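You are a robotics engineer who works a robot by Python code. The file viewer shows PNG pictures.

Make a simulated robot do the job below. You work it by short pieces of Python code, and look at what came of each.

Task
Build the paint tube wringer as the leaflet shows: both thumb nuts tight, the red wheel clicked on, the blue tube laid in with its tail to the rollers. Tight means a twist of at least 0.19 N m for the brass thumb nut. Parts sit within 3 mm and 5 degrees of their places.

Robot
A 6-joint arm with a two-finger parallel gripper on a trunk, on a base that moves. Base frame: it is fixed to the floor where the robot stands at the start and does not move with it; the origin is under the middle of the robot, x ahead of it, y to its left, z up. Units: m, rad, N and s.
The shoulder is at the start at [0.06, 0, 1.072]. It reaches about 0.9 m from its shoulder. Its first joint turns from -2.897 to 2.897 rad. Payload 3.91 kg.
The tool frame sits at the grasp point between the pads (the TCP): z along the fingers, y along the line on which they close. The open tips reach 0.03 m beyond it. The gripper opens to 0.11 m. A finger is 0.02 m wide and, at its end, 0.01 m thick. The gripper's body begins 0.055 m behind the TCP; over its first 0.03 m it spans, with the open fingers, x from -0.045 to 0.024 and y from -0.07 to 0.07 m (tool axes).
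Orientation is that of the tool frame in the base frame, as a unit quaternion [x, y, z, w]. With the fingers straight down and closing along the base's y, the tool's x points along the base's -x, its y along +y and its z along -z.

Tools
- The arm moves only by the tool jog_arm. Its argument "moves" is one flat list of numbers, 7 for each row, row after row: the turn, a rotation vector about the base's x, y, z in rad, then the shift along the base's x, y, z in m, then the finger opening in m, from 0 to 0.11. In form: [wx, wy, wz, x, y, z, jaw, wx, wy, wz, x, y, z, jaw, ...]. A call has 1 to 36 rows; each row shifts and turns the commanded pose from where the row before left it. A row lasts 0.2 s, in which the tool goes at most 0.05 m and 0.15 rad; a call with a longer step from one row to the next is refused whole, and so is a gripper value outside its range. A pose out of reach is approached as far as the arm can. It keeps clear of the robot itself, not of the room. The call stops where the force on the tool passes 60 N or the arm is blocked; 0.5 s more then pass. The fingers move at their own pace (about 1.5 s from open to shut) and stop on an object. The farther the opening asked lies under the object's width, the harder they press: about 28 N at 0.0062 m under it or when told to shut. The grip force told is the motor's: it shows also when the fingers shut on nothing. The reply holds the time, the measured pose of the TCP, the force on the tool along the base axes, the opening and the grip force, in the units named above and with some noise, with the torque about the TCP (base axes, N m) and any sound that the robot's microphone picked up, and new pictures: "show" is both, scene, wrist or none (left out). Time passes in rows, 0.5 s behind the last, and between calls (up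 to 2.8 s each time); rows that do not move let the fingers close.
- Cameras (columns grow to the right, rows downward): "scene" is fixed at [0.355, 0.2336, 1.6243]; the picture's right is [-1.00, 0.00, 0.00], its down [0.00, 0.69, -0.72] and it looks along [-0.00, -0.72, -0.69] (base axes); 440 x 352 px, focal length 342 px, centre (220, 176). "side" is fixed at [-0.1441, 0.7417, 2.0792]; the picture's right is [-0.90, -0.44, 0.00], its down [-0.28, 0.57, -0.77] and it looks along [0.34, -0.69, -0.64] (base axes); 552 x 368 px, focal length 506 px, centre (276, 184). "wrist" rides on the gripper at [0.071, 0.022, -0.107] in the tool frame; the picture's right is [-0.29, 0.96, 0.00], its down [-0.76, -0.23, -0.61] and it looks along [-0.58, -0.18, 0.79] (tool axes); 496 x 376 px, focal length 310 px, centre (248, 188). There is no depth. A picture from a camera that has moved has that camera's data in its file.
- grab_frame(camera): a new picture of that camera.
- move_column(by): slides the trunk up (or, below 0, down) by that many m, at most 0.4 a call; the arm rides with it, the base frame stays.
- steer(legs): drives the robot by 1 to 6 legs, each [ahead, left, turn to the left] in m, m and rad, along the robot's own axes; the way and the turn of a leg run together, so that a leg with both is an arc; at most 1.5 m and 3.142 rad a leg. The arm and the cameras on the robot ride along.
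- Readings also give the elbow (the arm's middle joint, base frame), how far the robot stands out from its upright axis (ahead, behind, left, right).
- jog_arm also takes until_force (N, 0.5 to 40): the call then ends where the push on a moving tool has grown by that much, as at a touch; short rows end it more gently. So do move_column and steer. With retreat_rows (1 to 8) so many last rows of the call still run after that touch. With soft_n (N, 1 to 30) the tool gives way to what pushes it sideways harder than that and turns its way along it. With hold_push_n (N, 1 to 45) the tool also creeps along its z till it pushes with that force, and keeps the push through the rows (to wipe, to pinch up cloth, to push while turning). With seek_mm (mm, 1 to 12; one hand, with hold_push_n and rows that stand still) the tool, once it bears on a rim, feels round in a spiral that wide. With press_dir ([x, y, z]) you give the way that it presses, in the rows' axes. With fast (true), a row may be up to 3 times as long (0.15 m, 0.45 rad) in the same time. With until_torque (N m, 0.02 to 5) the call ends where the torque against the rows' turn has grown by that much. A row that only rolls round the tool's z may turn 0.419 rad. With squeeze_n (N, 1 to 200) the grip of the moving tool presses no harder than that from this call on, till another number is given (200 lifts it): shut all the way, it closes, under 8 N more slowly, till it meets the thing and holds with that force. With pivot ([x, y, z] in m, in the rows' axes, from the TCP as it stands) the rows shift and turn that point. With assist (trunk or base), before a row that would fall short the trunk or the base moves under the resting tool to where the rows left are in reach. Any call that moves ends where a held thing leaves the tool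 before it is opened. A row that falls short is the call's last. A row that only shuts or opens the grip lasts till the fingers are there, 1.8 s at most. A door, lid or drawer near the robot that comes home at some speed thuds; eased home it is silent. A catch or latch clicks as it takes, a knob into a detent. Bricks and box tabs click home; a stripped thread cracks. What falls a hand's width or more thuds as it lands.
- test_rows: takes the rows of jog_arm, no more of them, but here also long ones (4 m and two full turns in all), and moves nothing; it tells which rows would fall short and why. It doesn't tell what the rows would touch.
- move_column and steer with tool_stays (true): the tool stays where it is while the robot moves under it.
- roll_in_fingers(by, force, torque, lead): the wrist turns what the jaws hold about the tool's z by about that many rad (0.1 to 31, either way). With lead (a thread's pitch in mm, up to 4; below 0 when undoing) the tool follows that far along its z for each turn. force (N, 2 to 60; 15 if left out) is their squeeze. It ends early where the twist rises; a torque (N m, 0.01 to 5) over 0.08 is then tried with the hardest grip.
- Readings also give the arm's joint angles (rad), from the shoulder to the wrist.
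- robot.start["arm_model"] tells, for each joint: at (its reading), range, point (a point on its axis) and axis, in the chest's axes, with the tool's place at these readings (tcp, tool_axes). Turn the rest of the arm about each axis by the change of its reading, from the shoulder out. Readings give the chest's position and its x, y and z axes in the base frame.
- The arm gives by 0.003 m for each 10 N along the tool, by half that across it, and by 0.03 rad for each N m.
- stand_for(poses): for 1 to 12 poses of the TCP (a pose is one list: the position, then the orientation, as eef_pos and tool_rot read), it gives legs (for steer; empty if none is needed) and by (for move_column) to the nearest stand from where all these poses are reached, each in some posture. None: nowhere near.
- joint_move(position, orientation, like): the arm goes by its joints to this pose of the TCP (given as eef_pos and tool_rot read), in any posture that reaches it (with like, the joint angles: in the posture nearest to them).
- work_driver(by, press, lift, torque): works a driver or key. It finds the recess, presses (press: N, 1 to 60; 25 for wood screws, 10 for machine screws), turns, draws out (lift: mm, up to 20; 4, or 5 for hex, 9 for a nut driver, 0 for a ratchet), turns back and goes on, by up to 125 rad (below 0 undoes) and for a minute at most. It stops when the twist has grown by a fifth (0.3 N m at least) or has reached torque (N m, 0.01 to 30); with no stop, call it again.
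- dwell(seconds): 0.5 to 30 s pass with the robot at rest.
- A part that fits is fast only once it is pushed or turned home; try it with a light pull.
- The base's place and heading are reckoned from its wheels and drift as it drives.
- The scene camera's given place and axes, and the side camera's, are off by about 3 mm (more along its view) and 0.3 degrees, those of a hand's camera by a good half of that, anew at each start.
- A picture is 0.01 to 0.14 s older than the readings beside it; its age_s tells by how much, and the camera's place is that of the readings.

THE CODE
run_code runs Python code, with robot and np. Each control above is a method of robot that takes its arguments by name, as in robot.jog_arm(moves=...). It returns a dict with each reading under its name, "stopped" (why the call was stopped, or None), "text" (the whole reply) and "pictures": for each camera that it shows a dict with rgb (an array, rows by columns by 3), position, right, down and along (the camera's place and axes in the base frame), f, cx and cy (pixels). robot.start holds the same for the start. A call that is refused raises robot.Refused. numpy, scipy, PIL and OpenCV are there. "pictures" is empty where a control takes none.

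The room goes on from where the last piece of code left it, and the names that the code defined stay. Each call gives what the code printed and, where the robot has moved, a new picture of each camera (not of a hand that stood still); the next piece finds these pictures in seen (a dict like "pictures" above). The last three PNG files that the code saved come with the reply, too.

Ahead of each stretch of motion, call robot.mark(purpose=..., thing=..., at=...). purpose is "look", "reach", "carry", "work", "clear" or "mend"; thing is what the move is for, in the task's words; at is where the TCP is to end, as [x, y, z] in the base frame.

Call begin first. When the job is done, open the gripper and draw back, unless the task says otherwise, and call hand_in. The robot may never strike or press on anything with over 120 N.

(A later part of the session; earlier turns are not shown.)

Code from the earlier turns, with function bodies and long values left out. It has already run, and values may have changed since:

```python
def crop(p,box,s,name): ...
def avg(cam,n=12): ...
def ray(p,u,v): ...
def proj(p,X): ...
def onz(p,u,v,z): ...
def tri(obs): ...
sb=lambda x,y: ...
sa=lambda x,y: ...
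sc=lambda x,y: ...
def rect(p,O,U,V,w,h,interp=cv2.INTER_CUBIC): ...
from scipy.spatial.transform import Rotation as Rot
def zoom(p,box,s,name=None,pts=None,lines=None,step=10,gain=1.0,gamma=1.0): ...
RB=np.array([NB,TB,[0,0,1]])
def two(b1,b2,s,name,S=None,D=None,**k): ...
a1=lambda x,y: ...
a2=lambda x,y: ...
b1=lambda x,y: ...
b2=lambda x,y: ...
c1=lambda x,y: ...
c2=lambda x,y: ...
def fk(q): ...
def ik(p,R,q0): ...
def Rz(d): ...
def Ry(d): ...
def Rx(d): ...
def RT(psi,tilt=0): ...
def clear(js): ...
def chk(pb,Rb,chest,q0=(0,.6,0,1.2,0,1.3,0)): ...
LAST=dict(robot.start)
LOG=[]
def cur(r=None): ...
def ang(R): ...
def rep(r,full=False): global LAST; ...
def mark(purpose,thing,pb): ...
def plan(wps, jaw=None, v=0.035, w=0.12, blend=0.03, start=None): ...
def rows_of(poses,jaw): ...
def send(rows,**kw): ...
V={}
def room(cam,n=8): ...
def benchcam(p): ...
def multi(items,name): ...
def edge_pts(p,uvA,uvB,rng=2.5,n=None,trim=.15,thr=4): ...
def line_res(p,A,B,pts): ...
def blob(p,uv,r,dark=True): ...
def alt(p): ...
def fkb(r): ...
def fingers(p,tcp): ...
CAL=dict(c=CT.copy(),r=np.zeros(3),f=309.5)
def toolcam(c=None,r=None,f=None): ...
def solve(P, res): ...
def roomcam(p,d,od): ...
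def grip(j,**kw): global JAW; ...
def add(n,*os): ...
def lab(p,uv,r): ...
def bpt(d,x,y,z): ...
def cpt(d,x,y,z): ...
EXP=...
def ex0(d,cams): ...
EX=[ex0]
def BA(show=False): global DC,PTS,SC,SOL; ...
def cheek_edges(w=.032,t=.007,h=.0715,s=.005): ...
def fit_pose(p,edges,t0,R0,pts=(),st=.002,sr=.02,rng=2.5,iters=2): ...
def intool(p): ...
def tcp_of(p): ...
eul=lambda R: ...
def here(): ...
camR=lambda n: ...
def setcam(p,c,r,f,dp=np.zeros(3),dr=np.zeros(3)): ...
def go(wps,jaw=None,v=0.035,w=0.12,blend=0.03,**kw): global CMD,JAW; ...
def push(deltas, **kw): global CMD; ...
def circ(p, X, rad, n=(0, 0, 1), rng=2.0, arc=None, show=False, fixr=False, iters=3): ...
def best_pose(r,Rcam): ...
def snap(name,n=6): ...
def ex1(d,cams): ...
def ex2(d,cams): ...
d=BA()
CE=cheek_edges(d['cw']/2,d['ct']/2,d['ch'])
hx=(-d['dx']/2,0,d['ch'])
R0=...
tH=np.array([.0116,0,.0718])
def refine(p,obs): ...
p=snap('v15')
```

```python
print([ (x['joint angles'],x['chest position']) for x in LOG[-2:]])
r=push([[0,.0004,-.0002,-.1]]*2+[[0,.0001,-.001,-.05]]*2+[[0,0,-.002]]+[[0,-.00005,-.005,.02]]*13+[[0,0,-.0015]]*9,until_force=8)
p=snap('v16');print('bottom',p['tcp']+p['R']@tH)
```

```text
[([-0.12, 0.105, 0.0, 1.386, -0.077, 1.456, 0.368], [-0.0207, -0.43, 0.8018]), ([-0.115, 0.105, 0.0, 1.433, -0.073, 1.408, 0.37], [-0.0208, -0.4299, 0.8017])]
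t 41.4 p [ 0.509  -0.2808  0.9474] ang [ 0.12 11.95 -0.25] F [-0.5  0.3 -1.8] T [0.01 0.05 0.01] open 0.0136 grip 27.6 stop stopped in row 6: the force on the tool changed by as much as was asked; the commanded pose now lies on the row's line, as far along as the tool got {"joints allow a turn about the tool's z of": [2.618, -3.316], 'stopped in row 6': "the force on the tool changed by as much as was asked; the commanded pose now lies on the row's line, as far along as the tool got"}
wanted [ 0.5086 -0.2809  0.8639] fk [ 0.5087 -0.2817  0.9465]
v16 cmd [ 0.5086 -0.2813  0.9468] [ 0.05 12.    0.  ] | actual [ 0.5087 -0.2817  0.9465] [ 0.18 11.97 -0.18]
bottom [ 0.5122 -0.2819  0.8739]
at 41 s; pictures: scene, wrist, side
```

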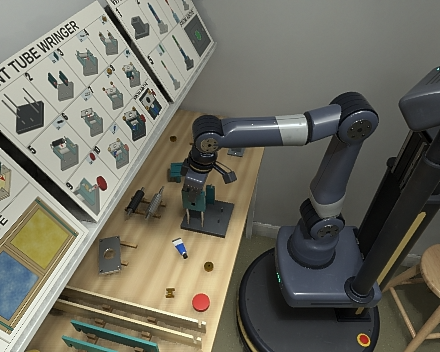

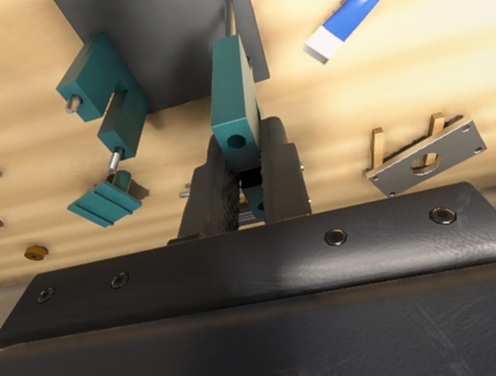

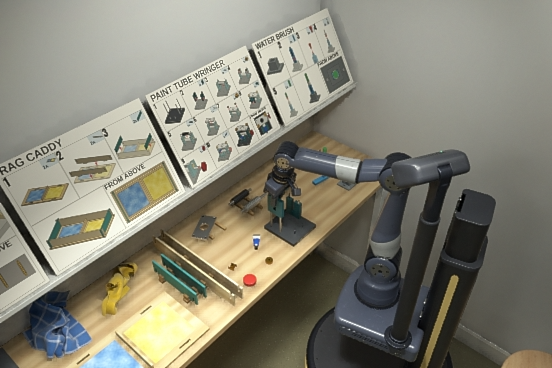

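```python
ims=[]
for n in['v7','v8','v14','v15','v16']:
    q=intool(V[n]);t0=np.array([.0125,0,.0714]) if n in('v7','v8') else tH
    tt,RH=fit_pose(q,CE,t0,R0,pts=[(hx,circ(q,t0+R0@hx,.0034,n=R0[:,2],rng=3)[0])],st=[.001,.001,.0001],sr=.01,rng=3)
    print(n,tt,eul(RT(0,12)@RH))
    H=tt+RH@[-.022,0,0];ax=RH[:,2];side=np.cross(ax,H-q['position']);side/=np.linalg.norm(side)
    ims.append((q,(208,0,244,50),8,dict(lines=[[H+s*side*.003,H+s*side*.003-ax*.06] for s in(-1,1)],gamma=.8)))
    g=q['f64'][24:29,220:242].mean((0,2));print(np.round(g))
multi(ims,'a.png')
p=V['v16']
zoom(p,(40,0,280,180),6,'b.png',pts=[PTS[k] for k in['BLtop','BLbot','BRtop','FRtop','FLtop','FLbot']],lines=[[bpt(d,d['eB'],-.05,0),bpt(d,d['eB'],.065,0),bpt(d,-.03,.065,0)]])
print(LOG[-1]['joint angles'])
```

```text
rms 1.31 n 111
rms 0.91 n 112
edge res [-0.18, 0.03, -0.07, -0.01, 0.63, -0.55, -0.07, 0.05] sd [0.0001 0.0001 0.0001] [0.082  0.1097 0.1142]
v7 [0.0127 0.0003 0.0713] [0.02 0.26 0.21]
[ 82.  82.  82.  80.  83. 110. 134. 135. 126. 108.  87.  72.  68.  69.  74.  91.  91.  90.  91.  91.  92.  93.]
rms 1.27 n 110
rms 0.84 n 110
edge res [-0.07, 0.12, -0.06, 0.01, 0.51, -0.46, -0.09, 0.03] sd [0.0001 0.0001 0.0001] [0.082  0.1007 0.1133]
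v8 [0.0126 0.0002 0.0713] [0.02 0.27 0.2 ]
[ 84.  84.  84.  82.  85. 106. 125. 130. 120. 102.  84.  72.  70.  70.  73.  86.  91.  91.  92.  92.  93.  94.]
rms 1.25 n 108
rms 0.68 n 108
edge res [-0.01, 0.33, -0.03, -0.13, 0.11, -0.19, -0.24, 0.16] sd [0.0001 0.0001 0.0001] [0.0827 0.0913 0.1159]
v14 [0.0116 0.0001 0.0717] [ 0.09 -0.32 -0.13]
[109. 110. 110. 110. 110. 110. 103.  83.  77.  84. 104. 131. 154. 175. 190. 162. 108.  95. 100. 102. 104. 106.]
rms 1.2 n 109
rms 0.66 n 106
edge res [0.09, 0.41, 0.01, -0.11, 0.16, -0.24, -0.29, 0.15] sd [0.0001 0.0001 0.0001] [0.0848 0.0858 0.1172]
v15 [0.0116 0.0002 0.0717] [ 0.05 -0.31 -0.01]
[101. 103. 105. 105. 106. 105.  95.  80.  77.  80.  90. 108. 132. 150. 163. 161. 129. 102. 102. 105. 106. 107.]
rms 1.29 n 108
rms 0.67 n 107
edge res [0.09, 0.41, -0.01, -0.12, 0.16, -0.23, -0.3, 0.14] sd [0.0001 0.0001 0.0001] [0.0849 0.0866 0.118 ]
v16 [0.0117 0.0002 0.0717] [ 0.07 -0.3  -0.01]
[100. 103. 104. 104. 102.  86.  76.  78.  78.  82.  97. 116. 139. 165. 172. 122.  96. 101. 103. 105. 108. 109.]
[-0.12, 0.106, 0.0, 1.433, -0.079, 1.408, 0.374]
at 41 s; pictures: a.png, b.png
```

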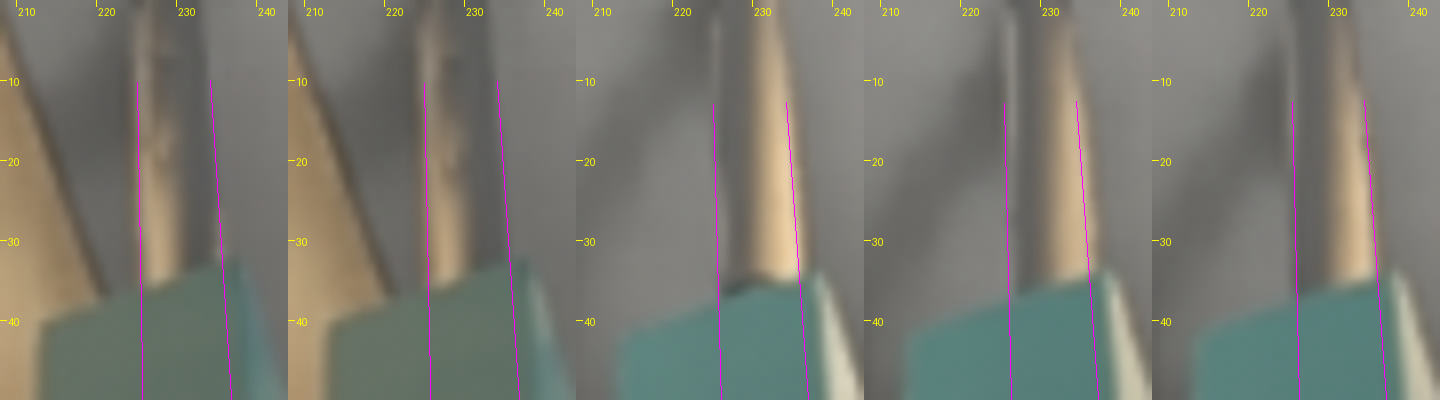

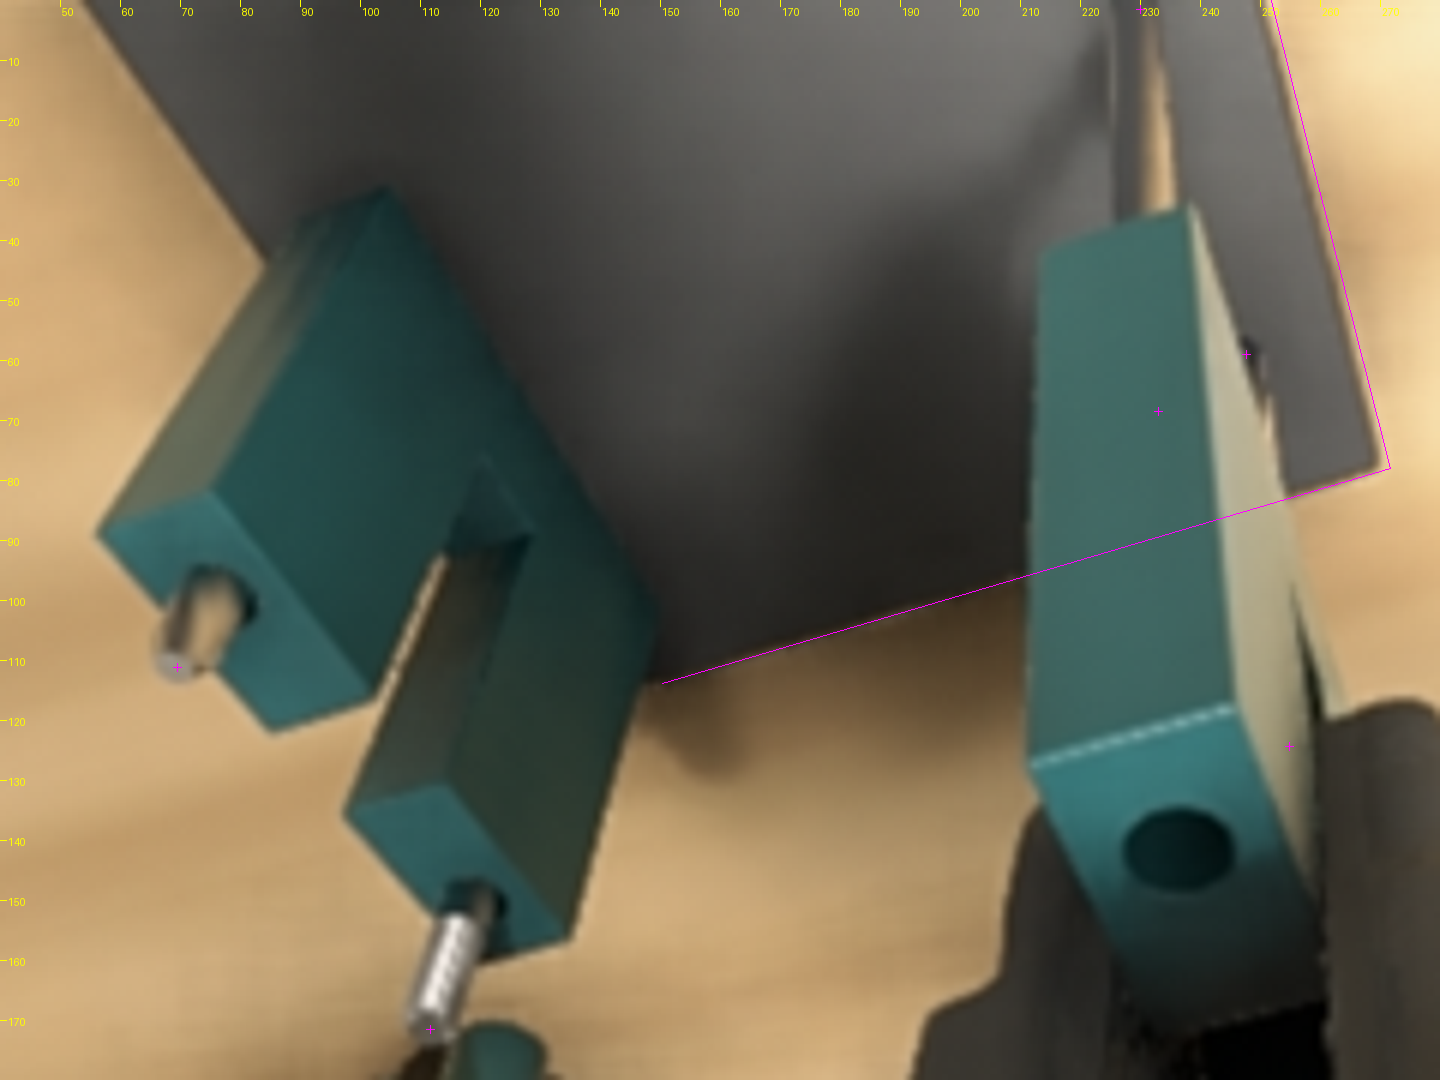

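```python
CMD=(np.array([.5086,-.2803,.9465]),RT(-.25,12))
r=push([[-.0006,-.0001,0]]+[[-.0001,0,-.0005]]+[[0,0,-.001]]*2+[[0,0,-.002]]+[[0,-.00003,-.005,.02]]*13+[[0,0,-.0015]]*9,until_force=10)
p=snap('v17');print('bottom',p['tcp']+p['R']@tH)
```

```text
t 47.4 p [ 0.5085 -0.2816  0.8692] ang [ 0.22 11.93 -0.15] F [ 0.  -0.9 -2. ] T [ 0.05 -0.02  0.03] open 0.0136 grip 28.2 stop stopped in row 27: the force on the tool changed by as much as was asked; the commanded pose now lies on the row's line, as far along as the tool got {"joints allow a turn about the tool's z of": [2.618, -3.316], 'stopped in row 27': "the force on the tool changed by as much as was asked; the commanded pose now lies on the row's line, as far along as the tool got"}
wanted [ 0.5079 -0.2808  0.8635] fk [ 0.5081 -0.2811  0.8691]
v17 cmd [ 0.5079 -0.2808  0.8691] [ 0.01 12.    0.  ] | actual [ 0.5081 -0.2811  0.8691] [ 0.17 11.95 -0.05]
bottom [ 0.5116 -0.2812  0.7964]
at 47 s; pictures: scene, wrist, side
```

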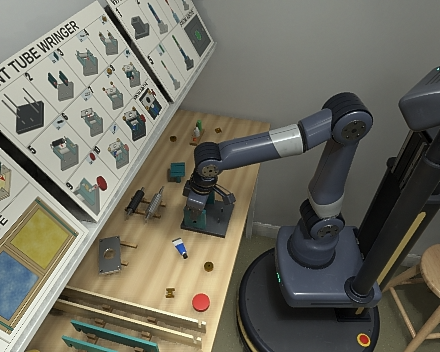

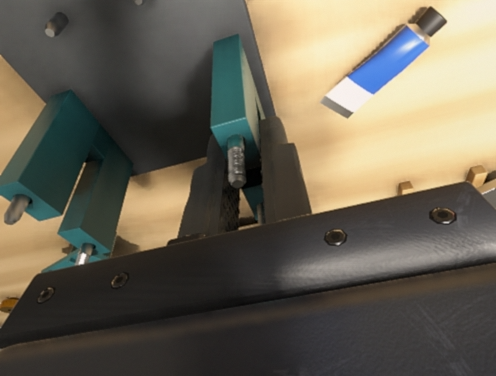

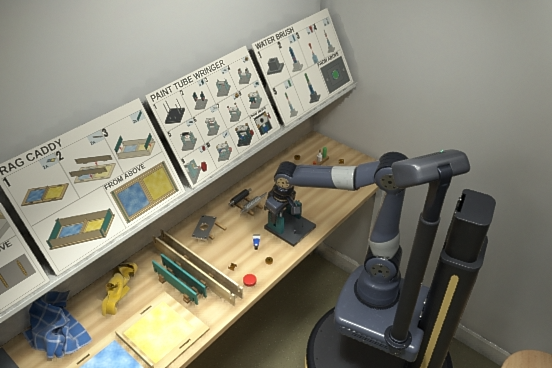

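```python
def T(*os):
    X,r=tri([(V[n],u,v) for n,u,v in os]);return X,np.round(np.abs(r).max(),1)
def onplane(p,u,v,n,X0):
    dd=ray(p,u,v);n=np.array(n,float);return p['position']+dd*((np.array(X0)-p['position'])@n)/(dd@n)
z13=lambda x,y:('v13',x/5,y/5);z14=lambda x,y:('v14',40+x/6,y/6);z16=lambda x,y:('v16',40+x/6,y/6)
for nm,os in dict(front_in=[z13(178,387),z14(260,400),z16(212,489)],slot_f=[z13(322,550),z14(413,606),z16(375,698)],slot_b=[z13(382,613),z14(478,686),z16(446,782)],back_in=[z13(495,738),z14(596,847),z16(573,940)],
   slotbot_b=[z13(470,425),z14(558,460),z16(534,535)],bot_f=[z13(348,155),z14(418,125),z16(386,185)]).items():
    print(nm,[onplane(V[n],u,v,[0,1,0],[0,-.3817+.0068,0]) for n,u,v in os])
def cyl_lines(p,A,B,r,ends=True):
    A=np.array(A,float);B=np.array(B,float);ax=(B-A)/np.linalg.norm(B-A);w=p['position']-A;w=w-ax*(w@ax);D=np.linalg.norm(w);w/=D;s=np.cross(ax,w)
    L=[]
    for sg in(-1,1):
        o=r*(w*r/D+sg*s*np.sqrt(1-(r/D)**2));L.append([A+o,B+o])
    if ends:
        for C in(A,B):L.append([C+r*(w*np.cos(a)+s*np.sin(a)) for a in np.linspace(0,2*np.pi,25)])
    return L
def roller_lines(p,c,ax,rb=.013,hb=.039,rc=.007,hc=.0425,rs=.0045,hs=.06,ext=None):
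    c=np.array(c);ax=np.array(ax)
    L=cyl_lines(p,c-ax*hb,c+ax*hb,rb)
    for s in(-1,1): L+=cyl_lines(p,c+s*ax*hb,c+s*ax*hc,rc)+cyl_lines(p,c+s*ax*hc,c+s*ax*(ext if(s<0 and ext) else hs),rs)
    return L
print('stL',T(('v5',416,123.5),('v10',88.5,198.7)),'blkL',T(('v5',410.2,163),('v10',110.6,235)),PTS['stR'],PTS['blkR'])
cs=np.array([.6605,-.32,.8035]);cb=np.array([.7205,-.32,.8035])
for n,box,s,f in[('v5',(290,100,430,200),10,'a.png'),('v10',(0,160,130,260),10,'b.png')]:
    p=V[n];zoom(p,box,s,f,lines=roller_lines(p,cs,[0,1,0],ext=.082)+roller_lines(p,cb,[0,1,0]))
multi([(V['v13'],(145,165,200,200),14,{}),(V['v17'],(30,0,160,50),5,{})],'c.png')
```

```text
front_in [array([ 0.4807, -0.3749,  0.8658]), array([ 0.4807, -0.3749,  0.865 ]), array([ 0.4805, -0.3749,  0.8661])]
slot_f [array([ 0.5067, -0.3749,  0.8661]), array([ 0.5065, -0.3749,  0.865 ]), array([ 0.506 , -0.3749,  0.8666])]
slot_b [array([ 0.5187, -0.3749,  0.8656]), array([ 0.5188, -0.3749,  0.864 ]), array([ 0.5185, -0.3749,  0.866 ])]
back_in [array([ 0.5447, -0.3749,  0.8654]), array([ 0.5448, -0.3749,  0.8643]), array([ 0.5443, -0.3749,  0.8658])]
slotbot_b [array([ 0.5178, -0.3749,  0.8156]), array([ 0.5185, -0.3749,  0.8127]), array([ 0.5183, -0.3749,  0.8154])]
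bot_f [array([ 0.4802, -0.3749,  0.7966]), array([ 0.4803, -0.3749,  0.7952]), array([ 0.4801, -0.3749,  0.7971])]
stL (array([ 0.6593, -0.2565,  0.8067]), np.float64(0.2)) blkL (array([ 0.7209, -0.2566,  0.8068]), np.float64(0.2)) [ 0.6611 -0.401   0.8047] [ 0.723  -0.3773  0.8049]
at 47 s; pictures: a.png, b.png, c.png
```

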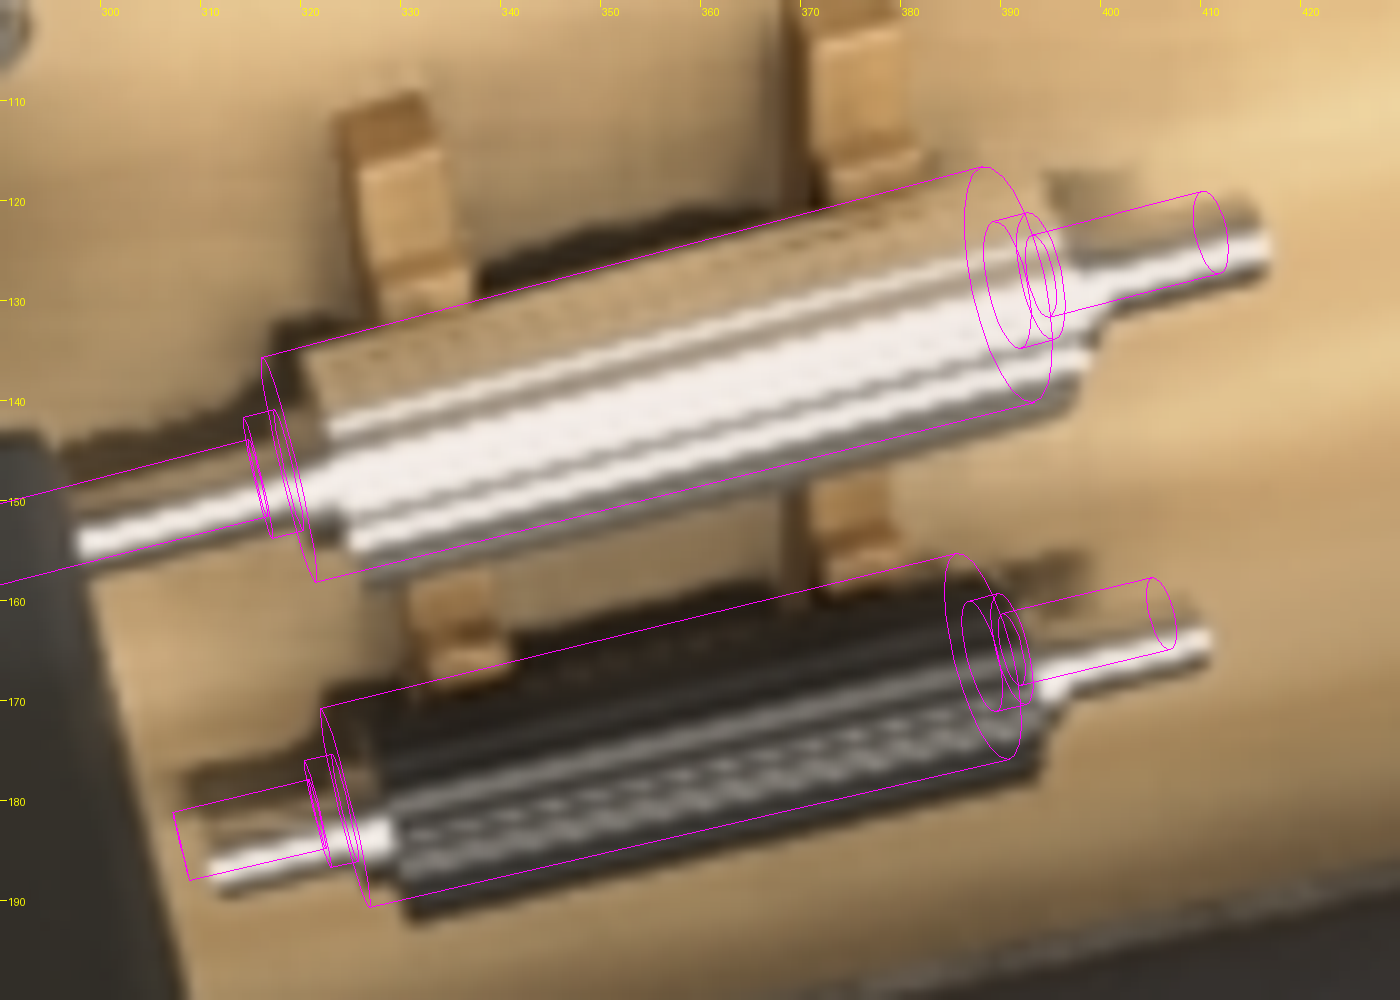

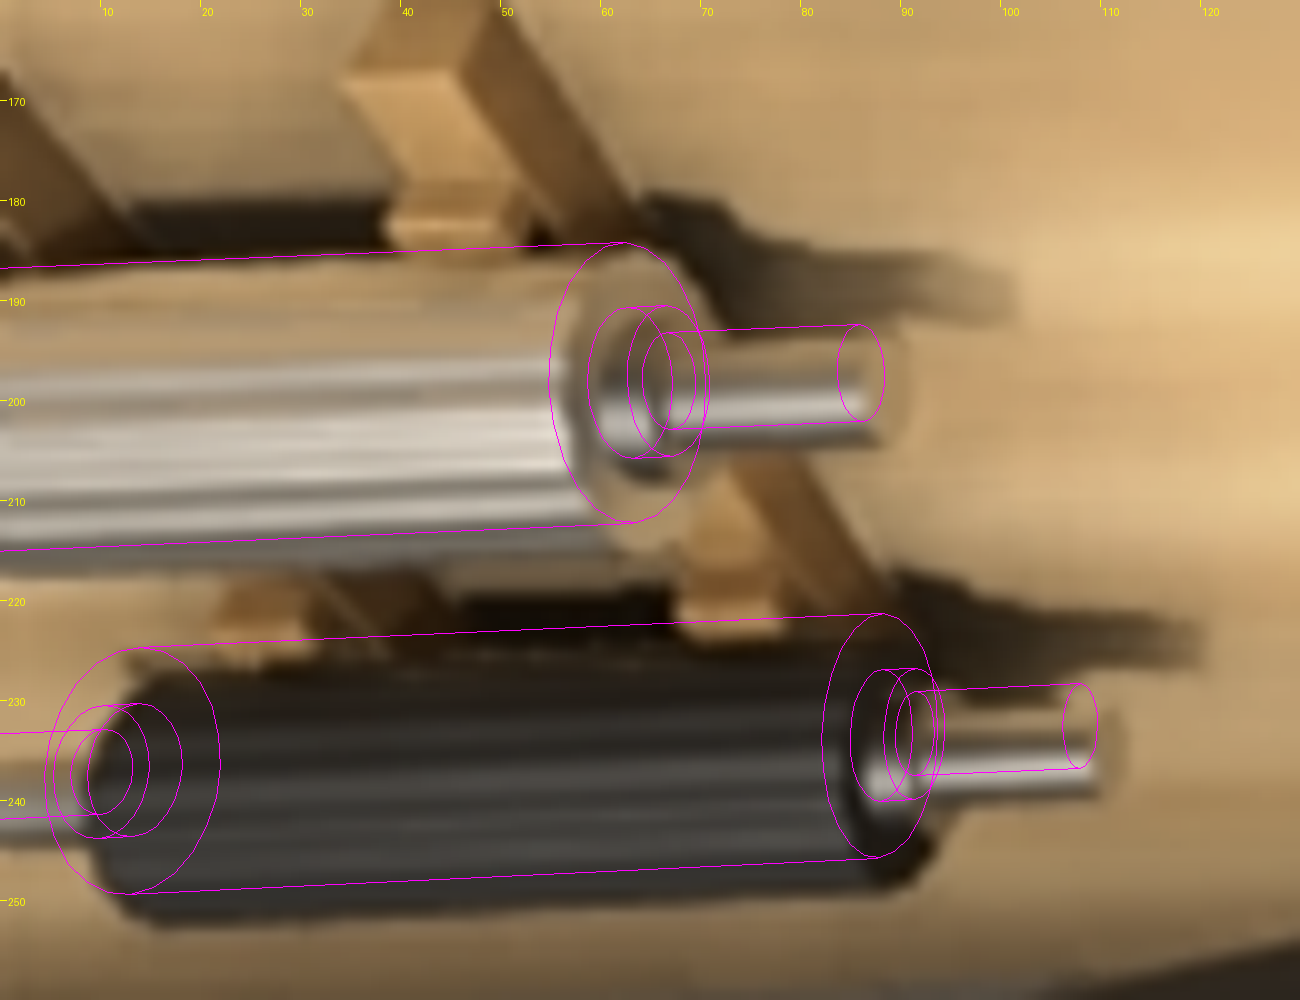

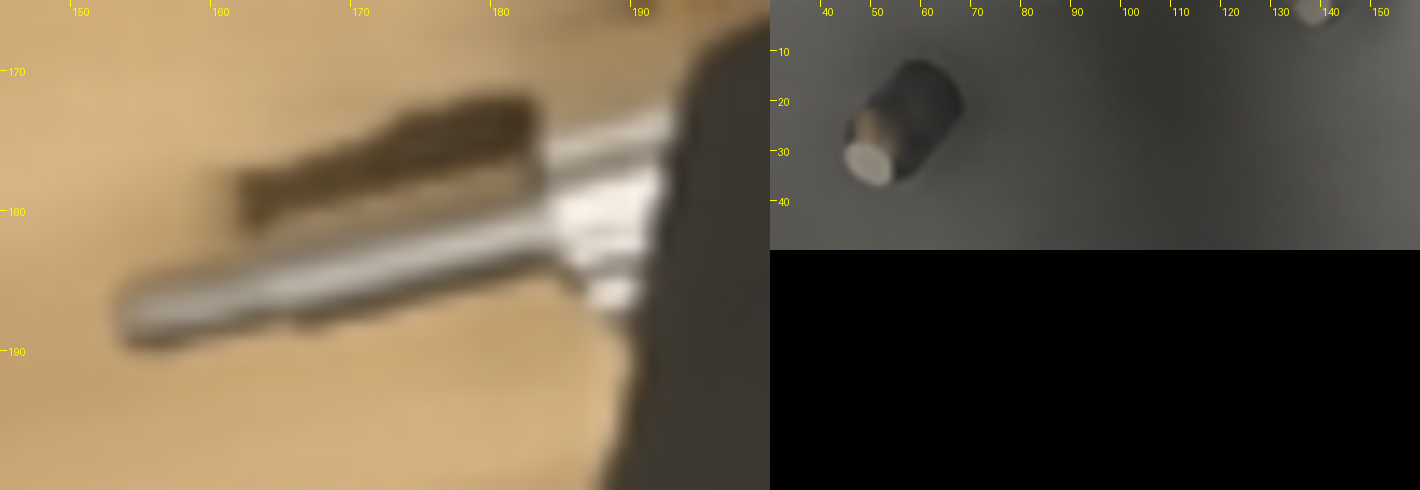

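```python
for n,a,b in [('ledge top',(216.8,42),(357.5,82)),('ledge bot',(217,47.5),(356.5,87)),('leafBL',(484/5,1112/5),(130+250/4,30+633/4)),('leafBR',(848/5,104),(130+603/4,30+390/4))]:
    print(n,tri([(SC,*a),(DC,*b)]))
TZ=.7812;BZ=.7955;B0=np.array([.5121,-.3317,0])
BOX={'bench':([.37,-.9,.7],[.8,1,TZ]),'shelf':([.598,-.9,1.085],[.8,1,1.11]),'wall':([.785,-1,.7],[.9,1,2]),'wallR':([0,-1,0],[1,-.885,2]),'base':([.417,-.3967,TZ],[.5567,-.2667,BZ]),
 'chR':([.48,-.3887,BZ],[.5445,-.3747,.866]),'chL':([.48,-.2886,BZ],[.5445,-.2746,.866]),'caddy':([.39,-.012,TZ],[.79,.2,.85]),
 'tray':([.605,-.523,TZ],[.675,-.44,.82]),'brushstand':([.60,-.785,TZ],[.645,-.675,.84]),'holder':([.42,-.73,TZ],[.49,-.64,.83])}
for k in['FR','BR','FL','BL']: BOX['st'+k]=(PTS[k+'bot']-[.003,.003,0],PTS[k+'top']+[.003,.003,.001])
def boxpts(lo,hi,st=.005):
    g=[np.linspace(a,b,max(2,int((b-a)/st)+2)) for a,b in zip(lo,hi)];G=np.stack(np.meshgrid(*g),-1).reshape(-1,3)
    return G[(np.isclose(G,lo)|np.isclose(G,hi)).any(1)]
def handpts(j):
    h=j/2;o={}
    o['fing']=np.vstack([boxpts([-.01,h,-.055],[.01,h+.01,.03],.003),boxpts([-.01,h,-.055],[.01,h+.02,.012])]);o['fing']=np.vstack([o['fing'],o['fing']*[1,-1,1]])
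    o['body']=np.vstack([boxpts([-.045,-.07,-.11],[.024,.07,-.055]),boxpts([-.04,-.04,-.2],[.04,.04,-.11],.01)])
    o['cam']=boxpts([.05,-.025,-.135],[.10,.07,-.085],.008)
    return o
def check(wps,j,skip=(),start=None,held=None,**k):
    poses=plan(wps,start=start or CMD,**k);H=handpts(j);best={};q=np.array(LAST['joint angles']);ch=np.array(LAST['chest position']);cl=[];qs=[]
    if held is not None:H['held']=held
    for i,(pp,R) in enumerate(poses):
        for hn,hp in H.items():
            W=hp@R.T+pp
            for bn,(lo,hi) in BOX.items():
                if bn in skip:continue
                dd=np.linalg.norm(np.maximum(0,np.maximum(np.array(lo)-W,W-np.array(hi))),axis=1).min()
                if dd<best.get((hn,bn),(9,))[0]:best[hn,bn]=(round(dd*1e3,1)/1e3,i)
        q,e=ik(RB.T@pp-ch,RB.T@R,q);js=(fk(q)[2]+ch)@RB.T;cl.append(int(1e3*clear(js-[-.004,0,.002])));qs.append(q)
        if e>1e-3:print('IK miss',i,e)
    print(len(poses)-1,'rows; near:',{k:(float(v[0]),v[1]) for k,v in best.items() if v[0]<.015});print(' shelf mm',cl,'q end',np.round(q,2))
Rg=Ry(-25)@RT(-90);cs=np.array([.660,-.3165,.806]);g=cs-Rg[:,2]*.022
wp=[(CMD[0]+[0,0,.062],CMD[1]),([.575,-.3165,.925],Ry(-25)@RT(-85)),(g-Rg[:,2]*.03,Rg)]
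check(wp+[(g,Rg)],.04,blend=.015)
```

```text
ledge top (array([ 0.6065, -0.8905,  1.0996]), [array([0.06, 0.13]), array([-0.  , -0.11])])
ledge bot (array([ 0.6032, -0.8814,  1.0826]), [array([0.09, 0.22]), array([-0.02, -0.2 ])])
leafBL (array([ 0.6103, -0.0141,  1.1043]), [array([ 0.27, -0.49]), array([-0.24,  0.26])])
leafBR (array([ 0.6196, -0.4325,  1.1081]), [array([0.13, 0.39]), array([ 0. , -0.3])])
20 rows; near: {('fing', 'bench'): (0.004900000000000001, 20), ('fing', 'chL'): (0.012199999999999999, 1), ('body', 'chL'): (0.010199999999999999, 20), ('body', 'stBL'): (0.011, 18)}
 shelf mm [93, 91, 87, 83, 80, 78, 75, 73, 70, 68, 66, 64, 61, 59, 57, 54, 47, 35, 25, 32, 40] q end [ 0.04  0.42  0.    1.48 -0.12  0.82  1.84]
at 47 s; pictures: none, as the robot has not moved
```

```python
mark('clear','teal side cheek',wp[0][0])
r=grip(0.04)
mark('reach','steel roller',g)
r=go(wp,blend=.015)
p=snap('v18')
zoom(p,(100,0,400,250),5,'a.png',lines=roller_lines(p,cs,[0,1,0],rb=.014,hb=.038,hc=.042,rs=.005,ext=.0845),step=20)
```

```text
t 48.8 p [ 0.508  -0.2821  0.8687] ang [ 0.22 11.93 -0.15] F [-0.1 -0.3  0.5] T [-0.02  0.01 -0.04] open 0.0398 grip 0.0 stop None {'mean force': [-0.02, 0.03, -0.15], "joints allow a turn about the tool's z of": [2.618, -3.316]}
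t 52.9 p [ 0.638  -0.3168  0.8524] ang [-90.22   0.22  24.81] F [ 0.   0.  -0.3] T [-0.    0.01  0.01] open 0.0398 grip 0.0 stop None {"joints allow a turn about the tool's z of": [1.047, -4.712]}
v18 cmd [ 0.638  -0.3165  0.8531] [-90.  -0.  25.] | actual [ 0.6383 -0.3163  0.8514] [-90.21   0.23  24.8 ]
at 53 s; pictures: scene, wrist, side, a.png
```

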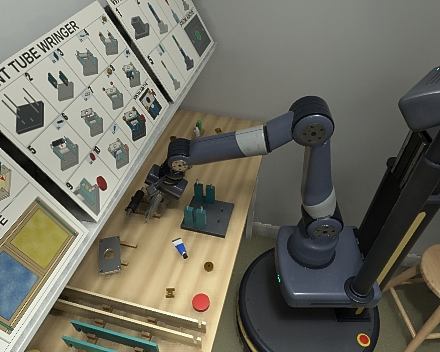

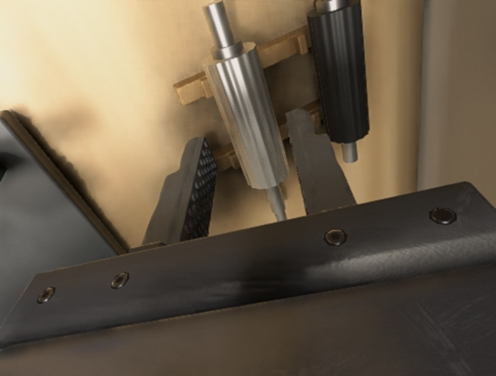

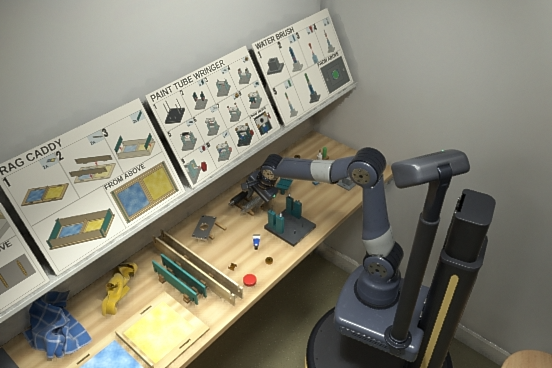

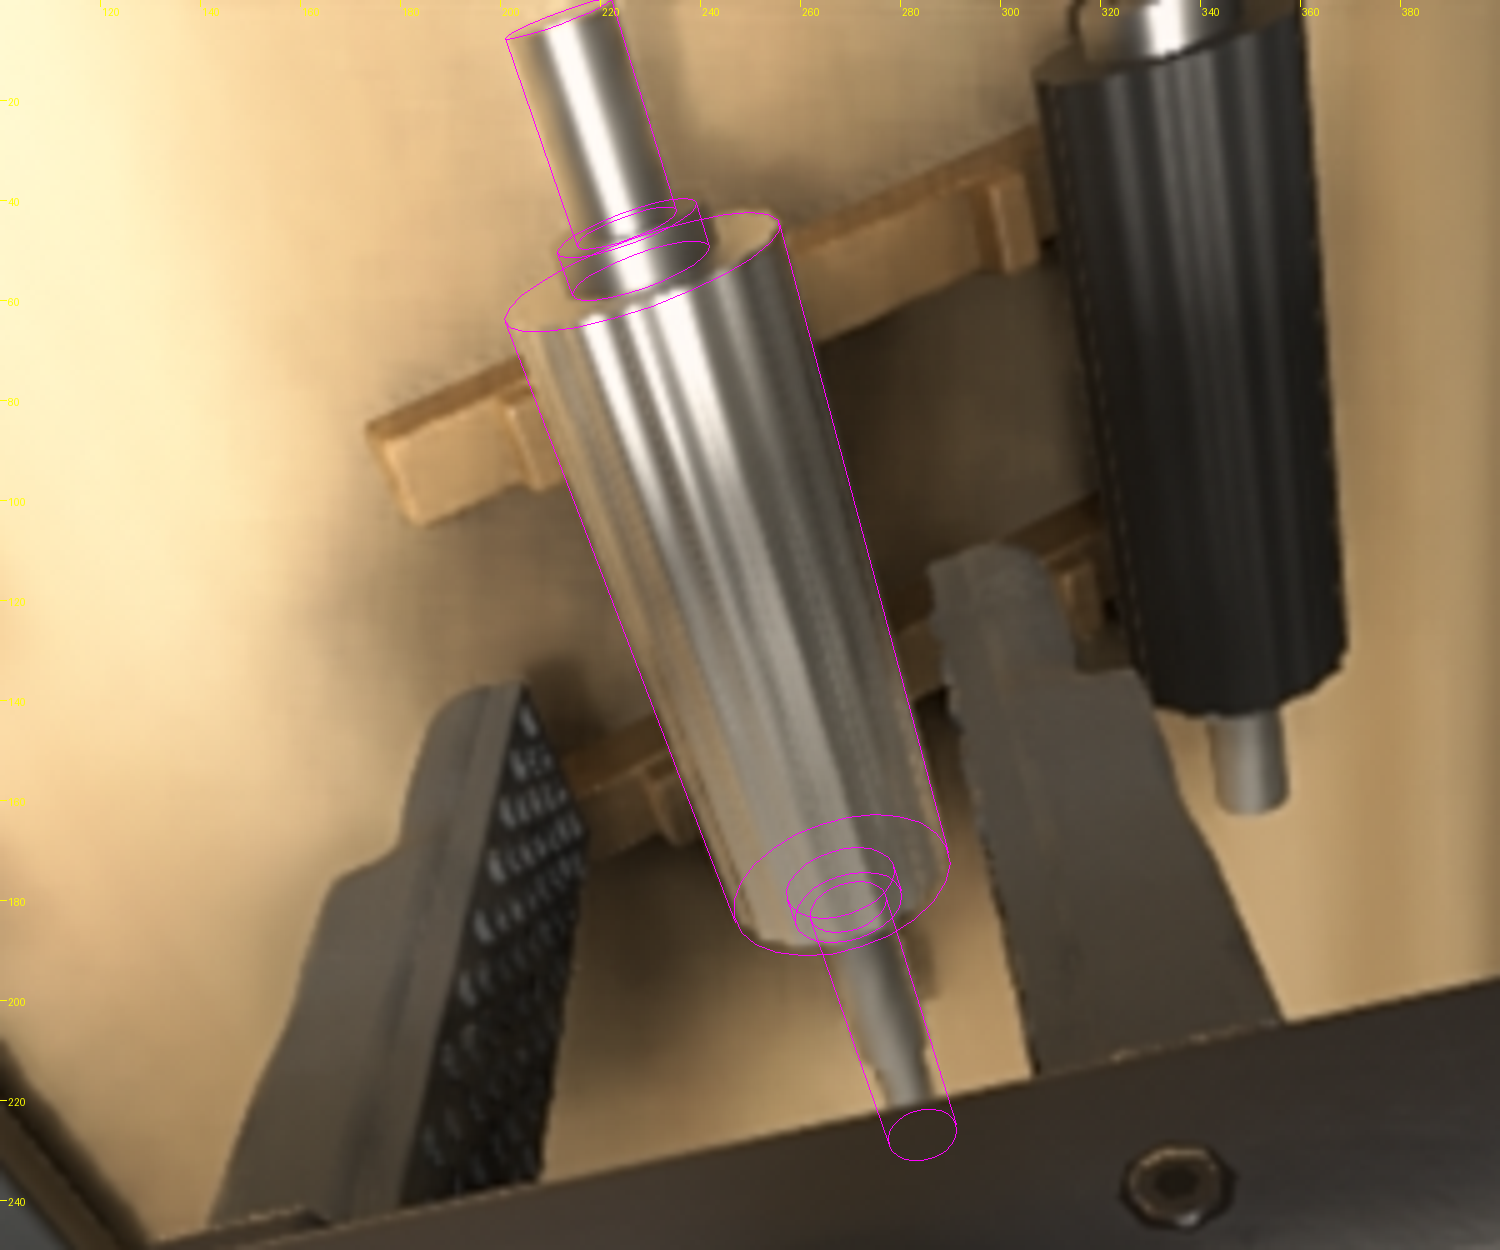

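```python
def sync(k=.6):
    global CMD
    p=V[list(V)[-1]]
    CMD=(CMD[0]+k*(tcp_of(p)-CMD[0]),Rot.from_rotvec(.3*Rot.from_matrix(p['R']@CMD[1].T).as_rotvec()).as_matrix()@CMD[1])
sync()
cs=np.array([.660,-.3162,.806]);g=cs-Rg[:,2]*.0225
r=go([(g,Rg)],v=.015)
p=snap('v19')
r=grip(0.0)
p=snap('v20')
RL=dict(rb=.014,hb=.0375,hc=.042,rs=.005,rc=.0075)
multi([(V[n],(170,20,320,240),5,dict(lines=roller_lines(V[n],cs,[0,1,0],ext=.0845,**RL),step=20)) for n in('v19','v20')],'a.png')
```

```text
t 54.1 p [ 0.6519 -0.3153  0.8277] ang [-90.07   0.25  24.81] F [-0.2 -0.  -0.6] T [ 0.   -0.01  0.01] open 0.0398 grip 0.1 stop None {"joints allow a turn about the tool's z of": [1.047, -4.712]}
v19 cmd [ 0.6505 -0.3162  0.8264] [-90.   0.  25.] | actual [ 0.6514 -0.316   0.8262] [-90.18   0.21  24.88]
t 55.5 p [ 0.6512 -0.3157  0.8275] ang [-90.16   0.33  24.73] F [0.5 0.4 0.5] T [ 0.    0.02 -0.02] open 0.0271 grip 28.1 stop None {'mean force': [-0.13, -0.03, -0.01], "joints allow a turn about the tool's z of": [1.047, -4.712]}
v20 cmd [ 0.6505 -0.3162  0.8264] [-90.   0.  25.] | actual [ 0.6509 -0.3154  0.826 ] [-90.14   0.28  24.74]
at 56 s; pictures: scene, wrist, side, a.png
```

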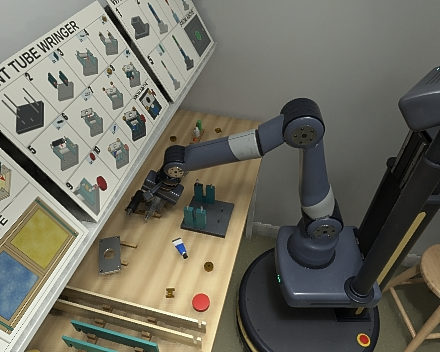

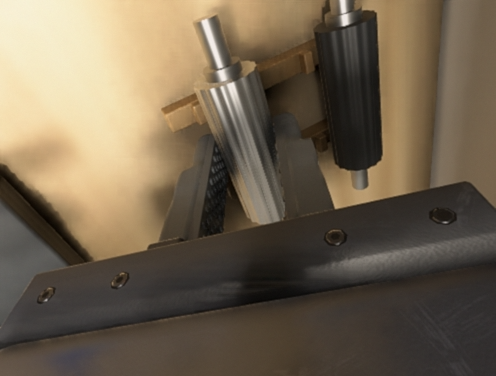

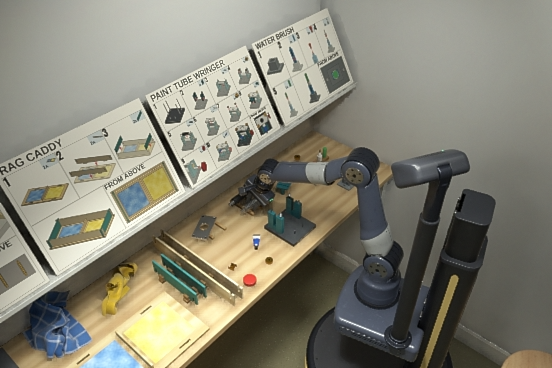

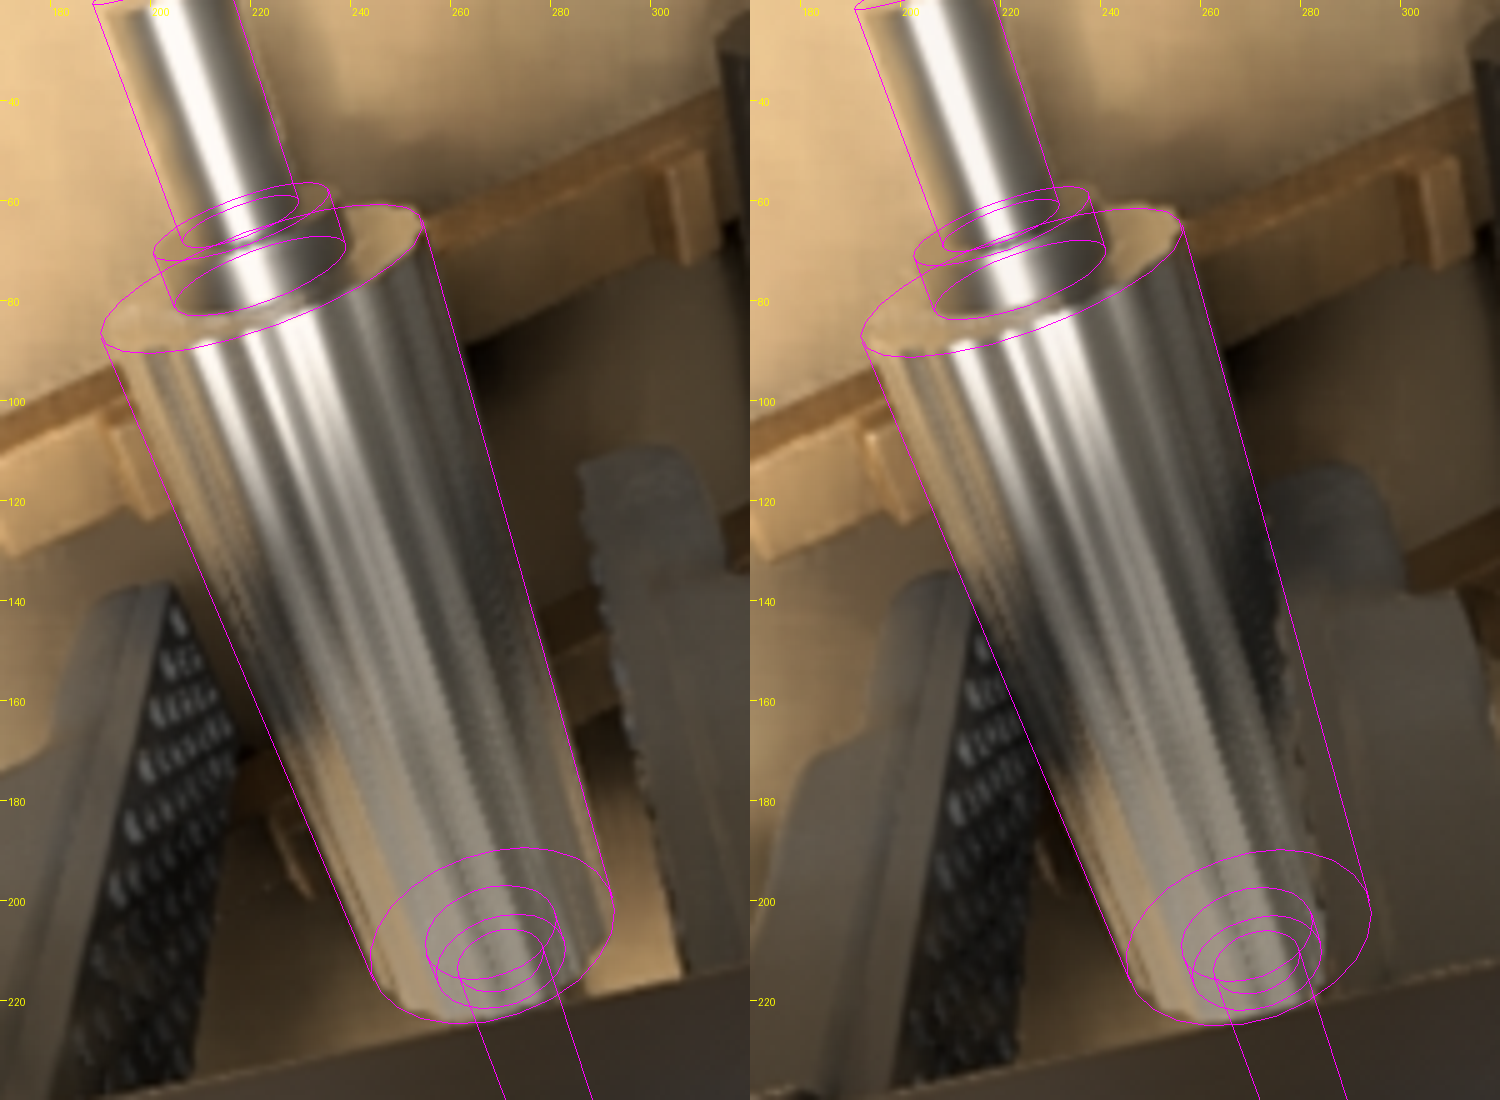

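```python
p=V['v20'];cs=np.array([.660,-.3161,.806]);tH=p['R'].T@(cs-tcp_of(p));axH=p['R'].T@[0,1,0];print(tH,axH)
at=lambda c,R:(np.array(c)-R@tH,R)
Rp=Rg
mark('carry','steel roller',at([.5122,-.3317,.8205],Rp)[0])
wp=[at(cs+[-.006,0,.02],Rg),at([.57,-.3317,.908],Rp),at([.5122,-.3317,.908],Rp),at([.5122,-.3319,.881],Rp)]
held=np.vstack([boxpts([-.0845,-.005,-.005],[.06,.005,.005]),boxpts([-.038,-.012,-.012],[.038,.012,.012])])+tH
check(wp,.028,held=held,blend=.015,v=.025)
r=go(wp,blend=.015,v=.025)
p=snap('v21');c=tcp_of(p)+p['R']@tH;print(c,p['R']@axH)
def cheek_lines(b,a=.5122,z0=BZ):
    L=[]
    for s in(-1,1):
        L.append([[a+s*x,b+y,z0+.07] for x,y in[(.006,-.007),(.032,-.007),(.032,.007),(.006,.007),(.006,-.007)]])
    return L
zoom(p,(120,0,380,240),5,'a.png',lines=roller_lines(p,c,p['R']@axH,ext=.0845,**RL)+cheek_lines(-.2817)+cheek_lines(-.3817),pts=[PTS[k+'top'] for k in('FL','FR','BL','BR')],step=20)
```

```text
[-0.0005 -0.0001  0.022 ] [ 1.     -0.0002 -0.0055]
11 rows; near: {('fing', 'bench'): (0.0079, 0), ('body', 'chL'): (0.010199999999999999, 0), ('body', 'stBR'): (0.014, 3), ('body', 'stBL'): (0.0125, 0), ('held', 'bench'): (0.009300000000000001, 0), ('held', 'chR'): (0.0048, 11), ('held', 'chL'): (0.0053, 11), ('held', 'stFR'): (0.0104, 11), ('held', 'stBR'): (0.009300000000000001, 11), ('held', 'stFL'): (0.009800000000000001, 11), ('held', 'stBL'): (0.009800000000000001, 11)}
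 shelf mm [40, 33, 25, 29, 39, 49, 59, 74, 96, 117, 125, 129] q end [-0.02 -0.05  0.    1.76 -0.13  1.01  1.89]
t 58.8 p [ 0.5038 -0.3303  0.9008] ang [-90.16   0.33  24.73] F [ 0.3  0.4 -1.9] T [0.03 0.04 0.03] open 0.0271 grip 27.8 stop None {"joints allow a turn about the tool's z of": [1.047, -4.887]}
v21 cmd [ 0.503  -0.3314  0.901 ] [-90.  -0.  25.] | actual [ 0.5038 -0.3306  0.9011] [-90.15   0.31  24.87]
[ 0.513  -0.3313  0.881 ] [ 0.0001  1.     -0.0005]
at 59 s; pictures: scene, wrist, side, a.png
```

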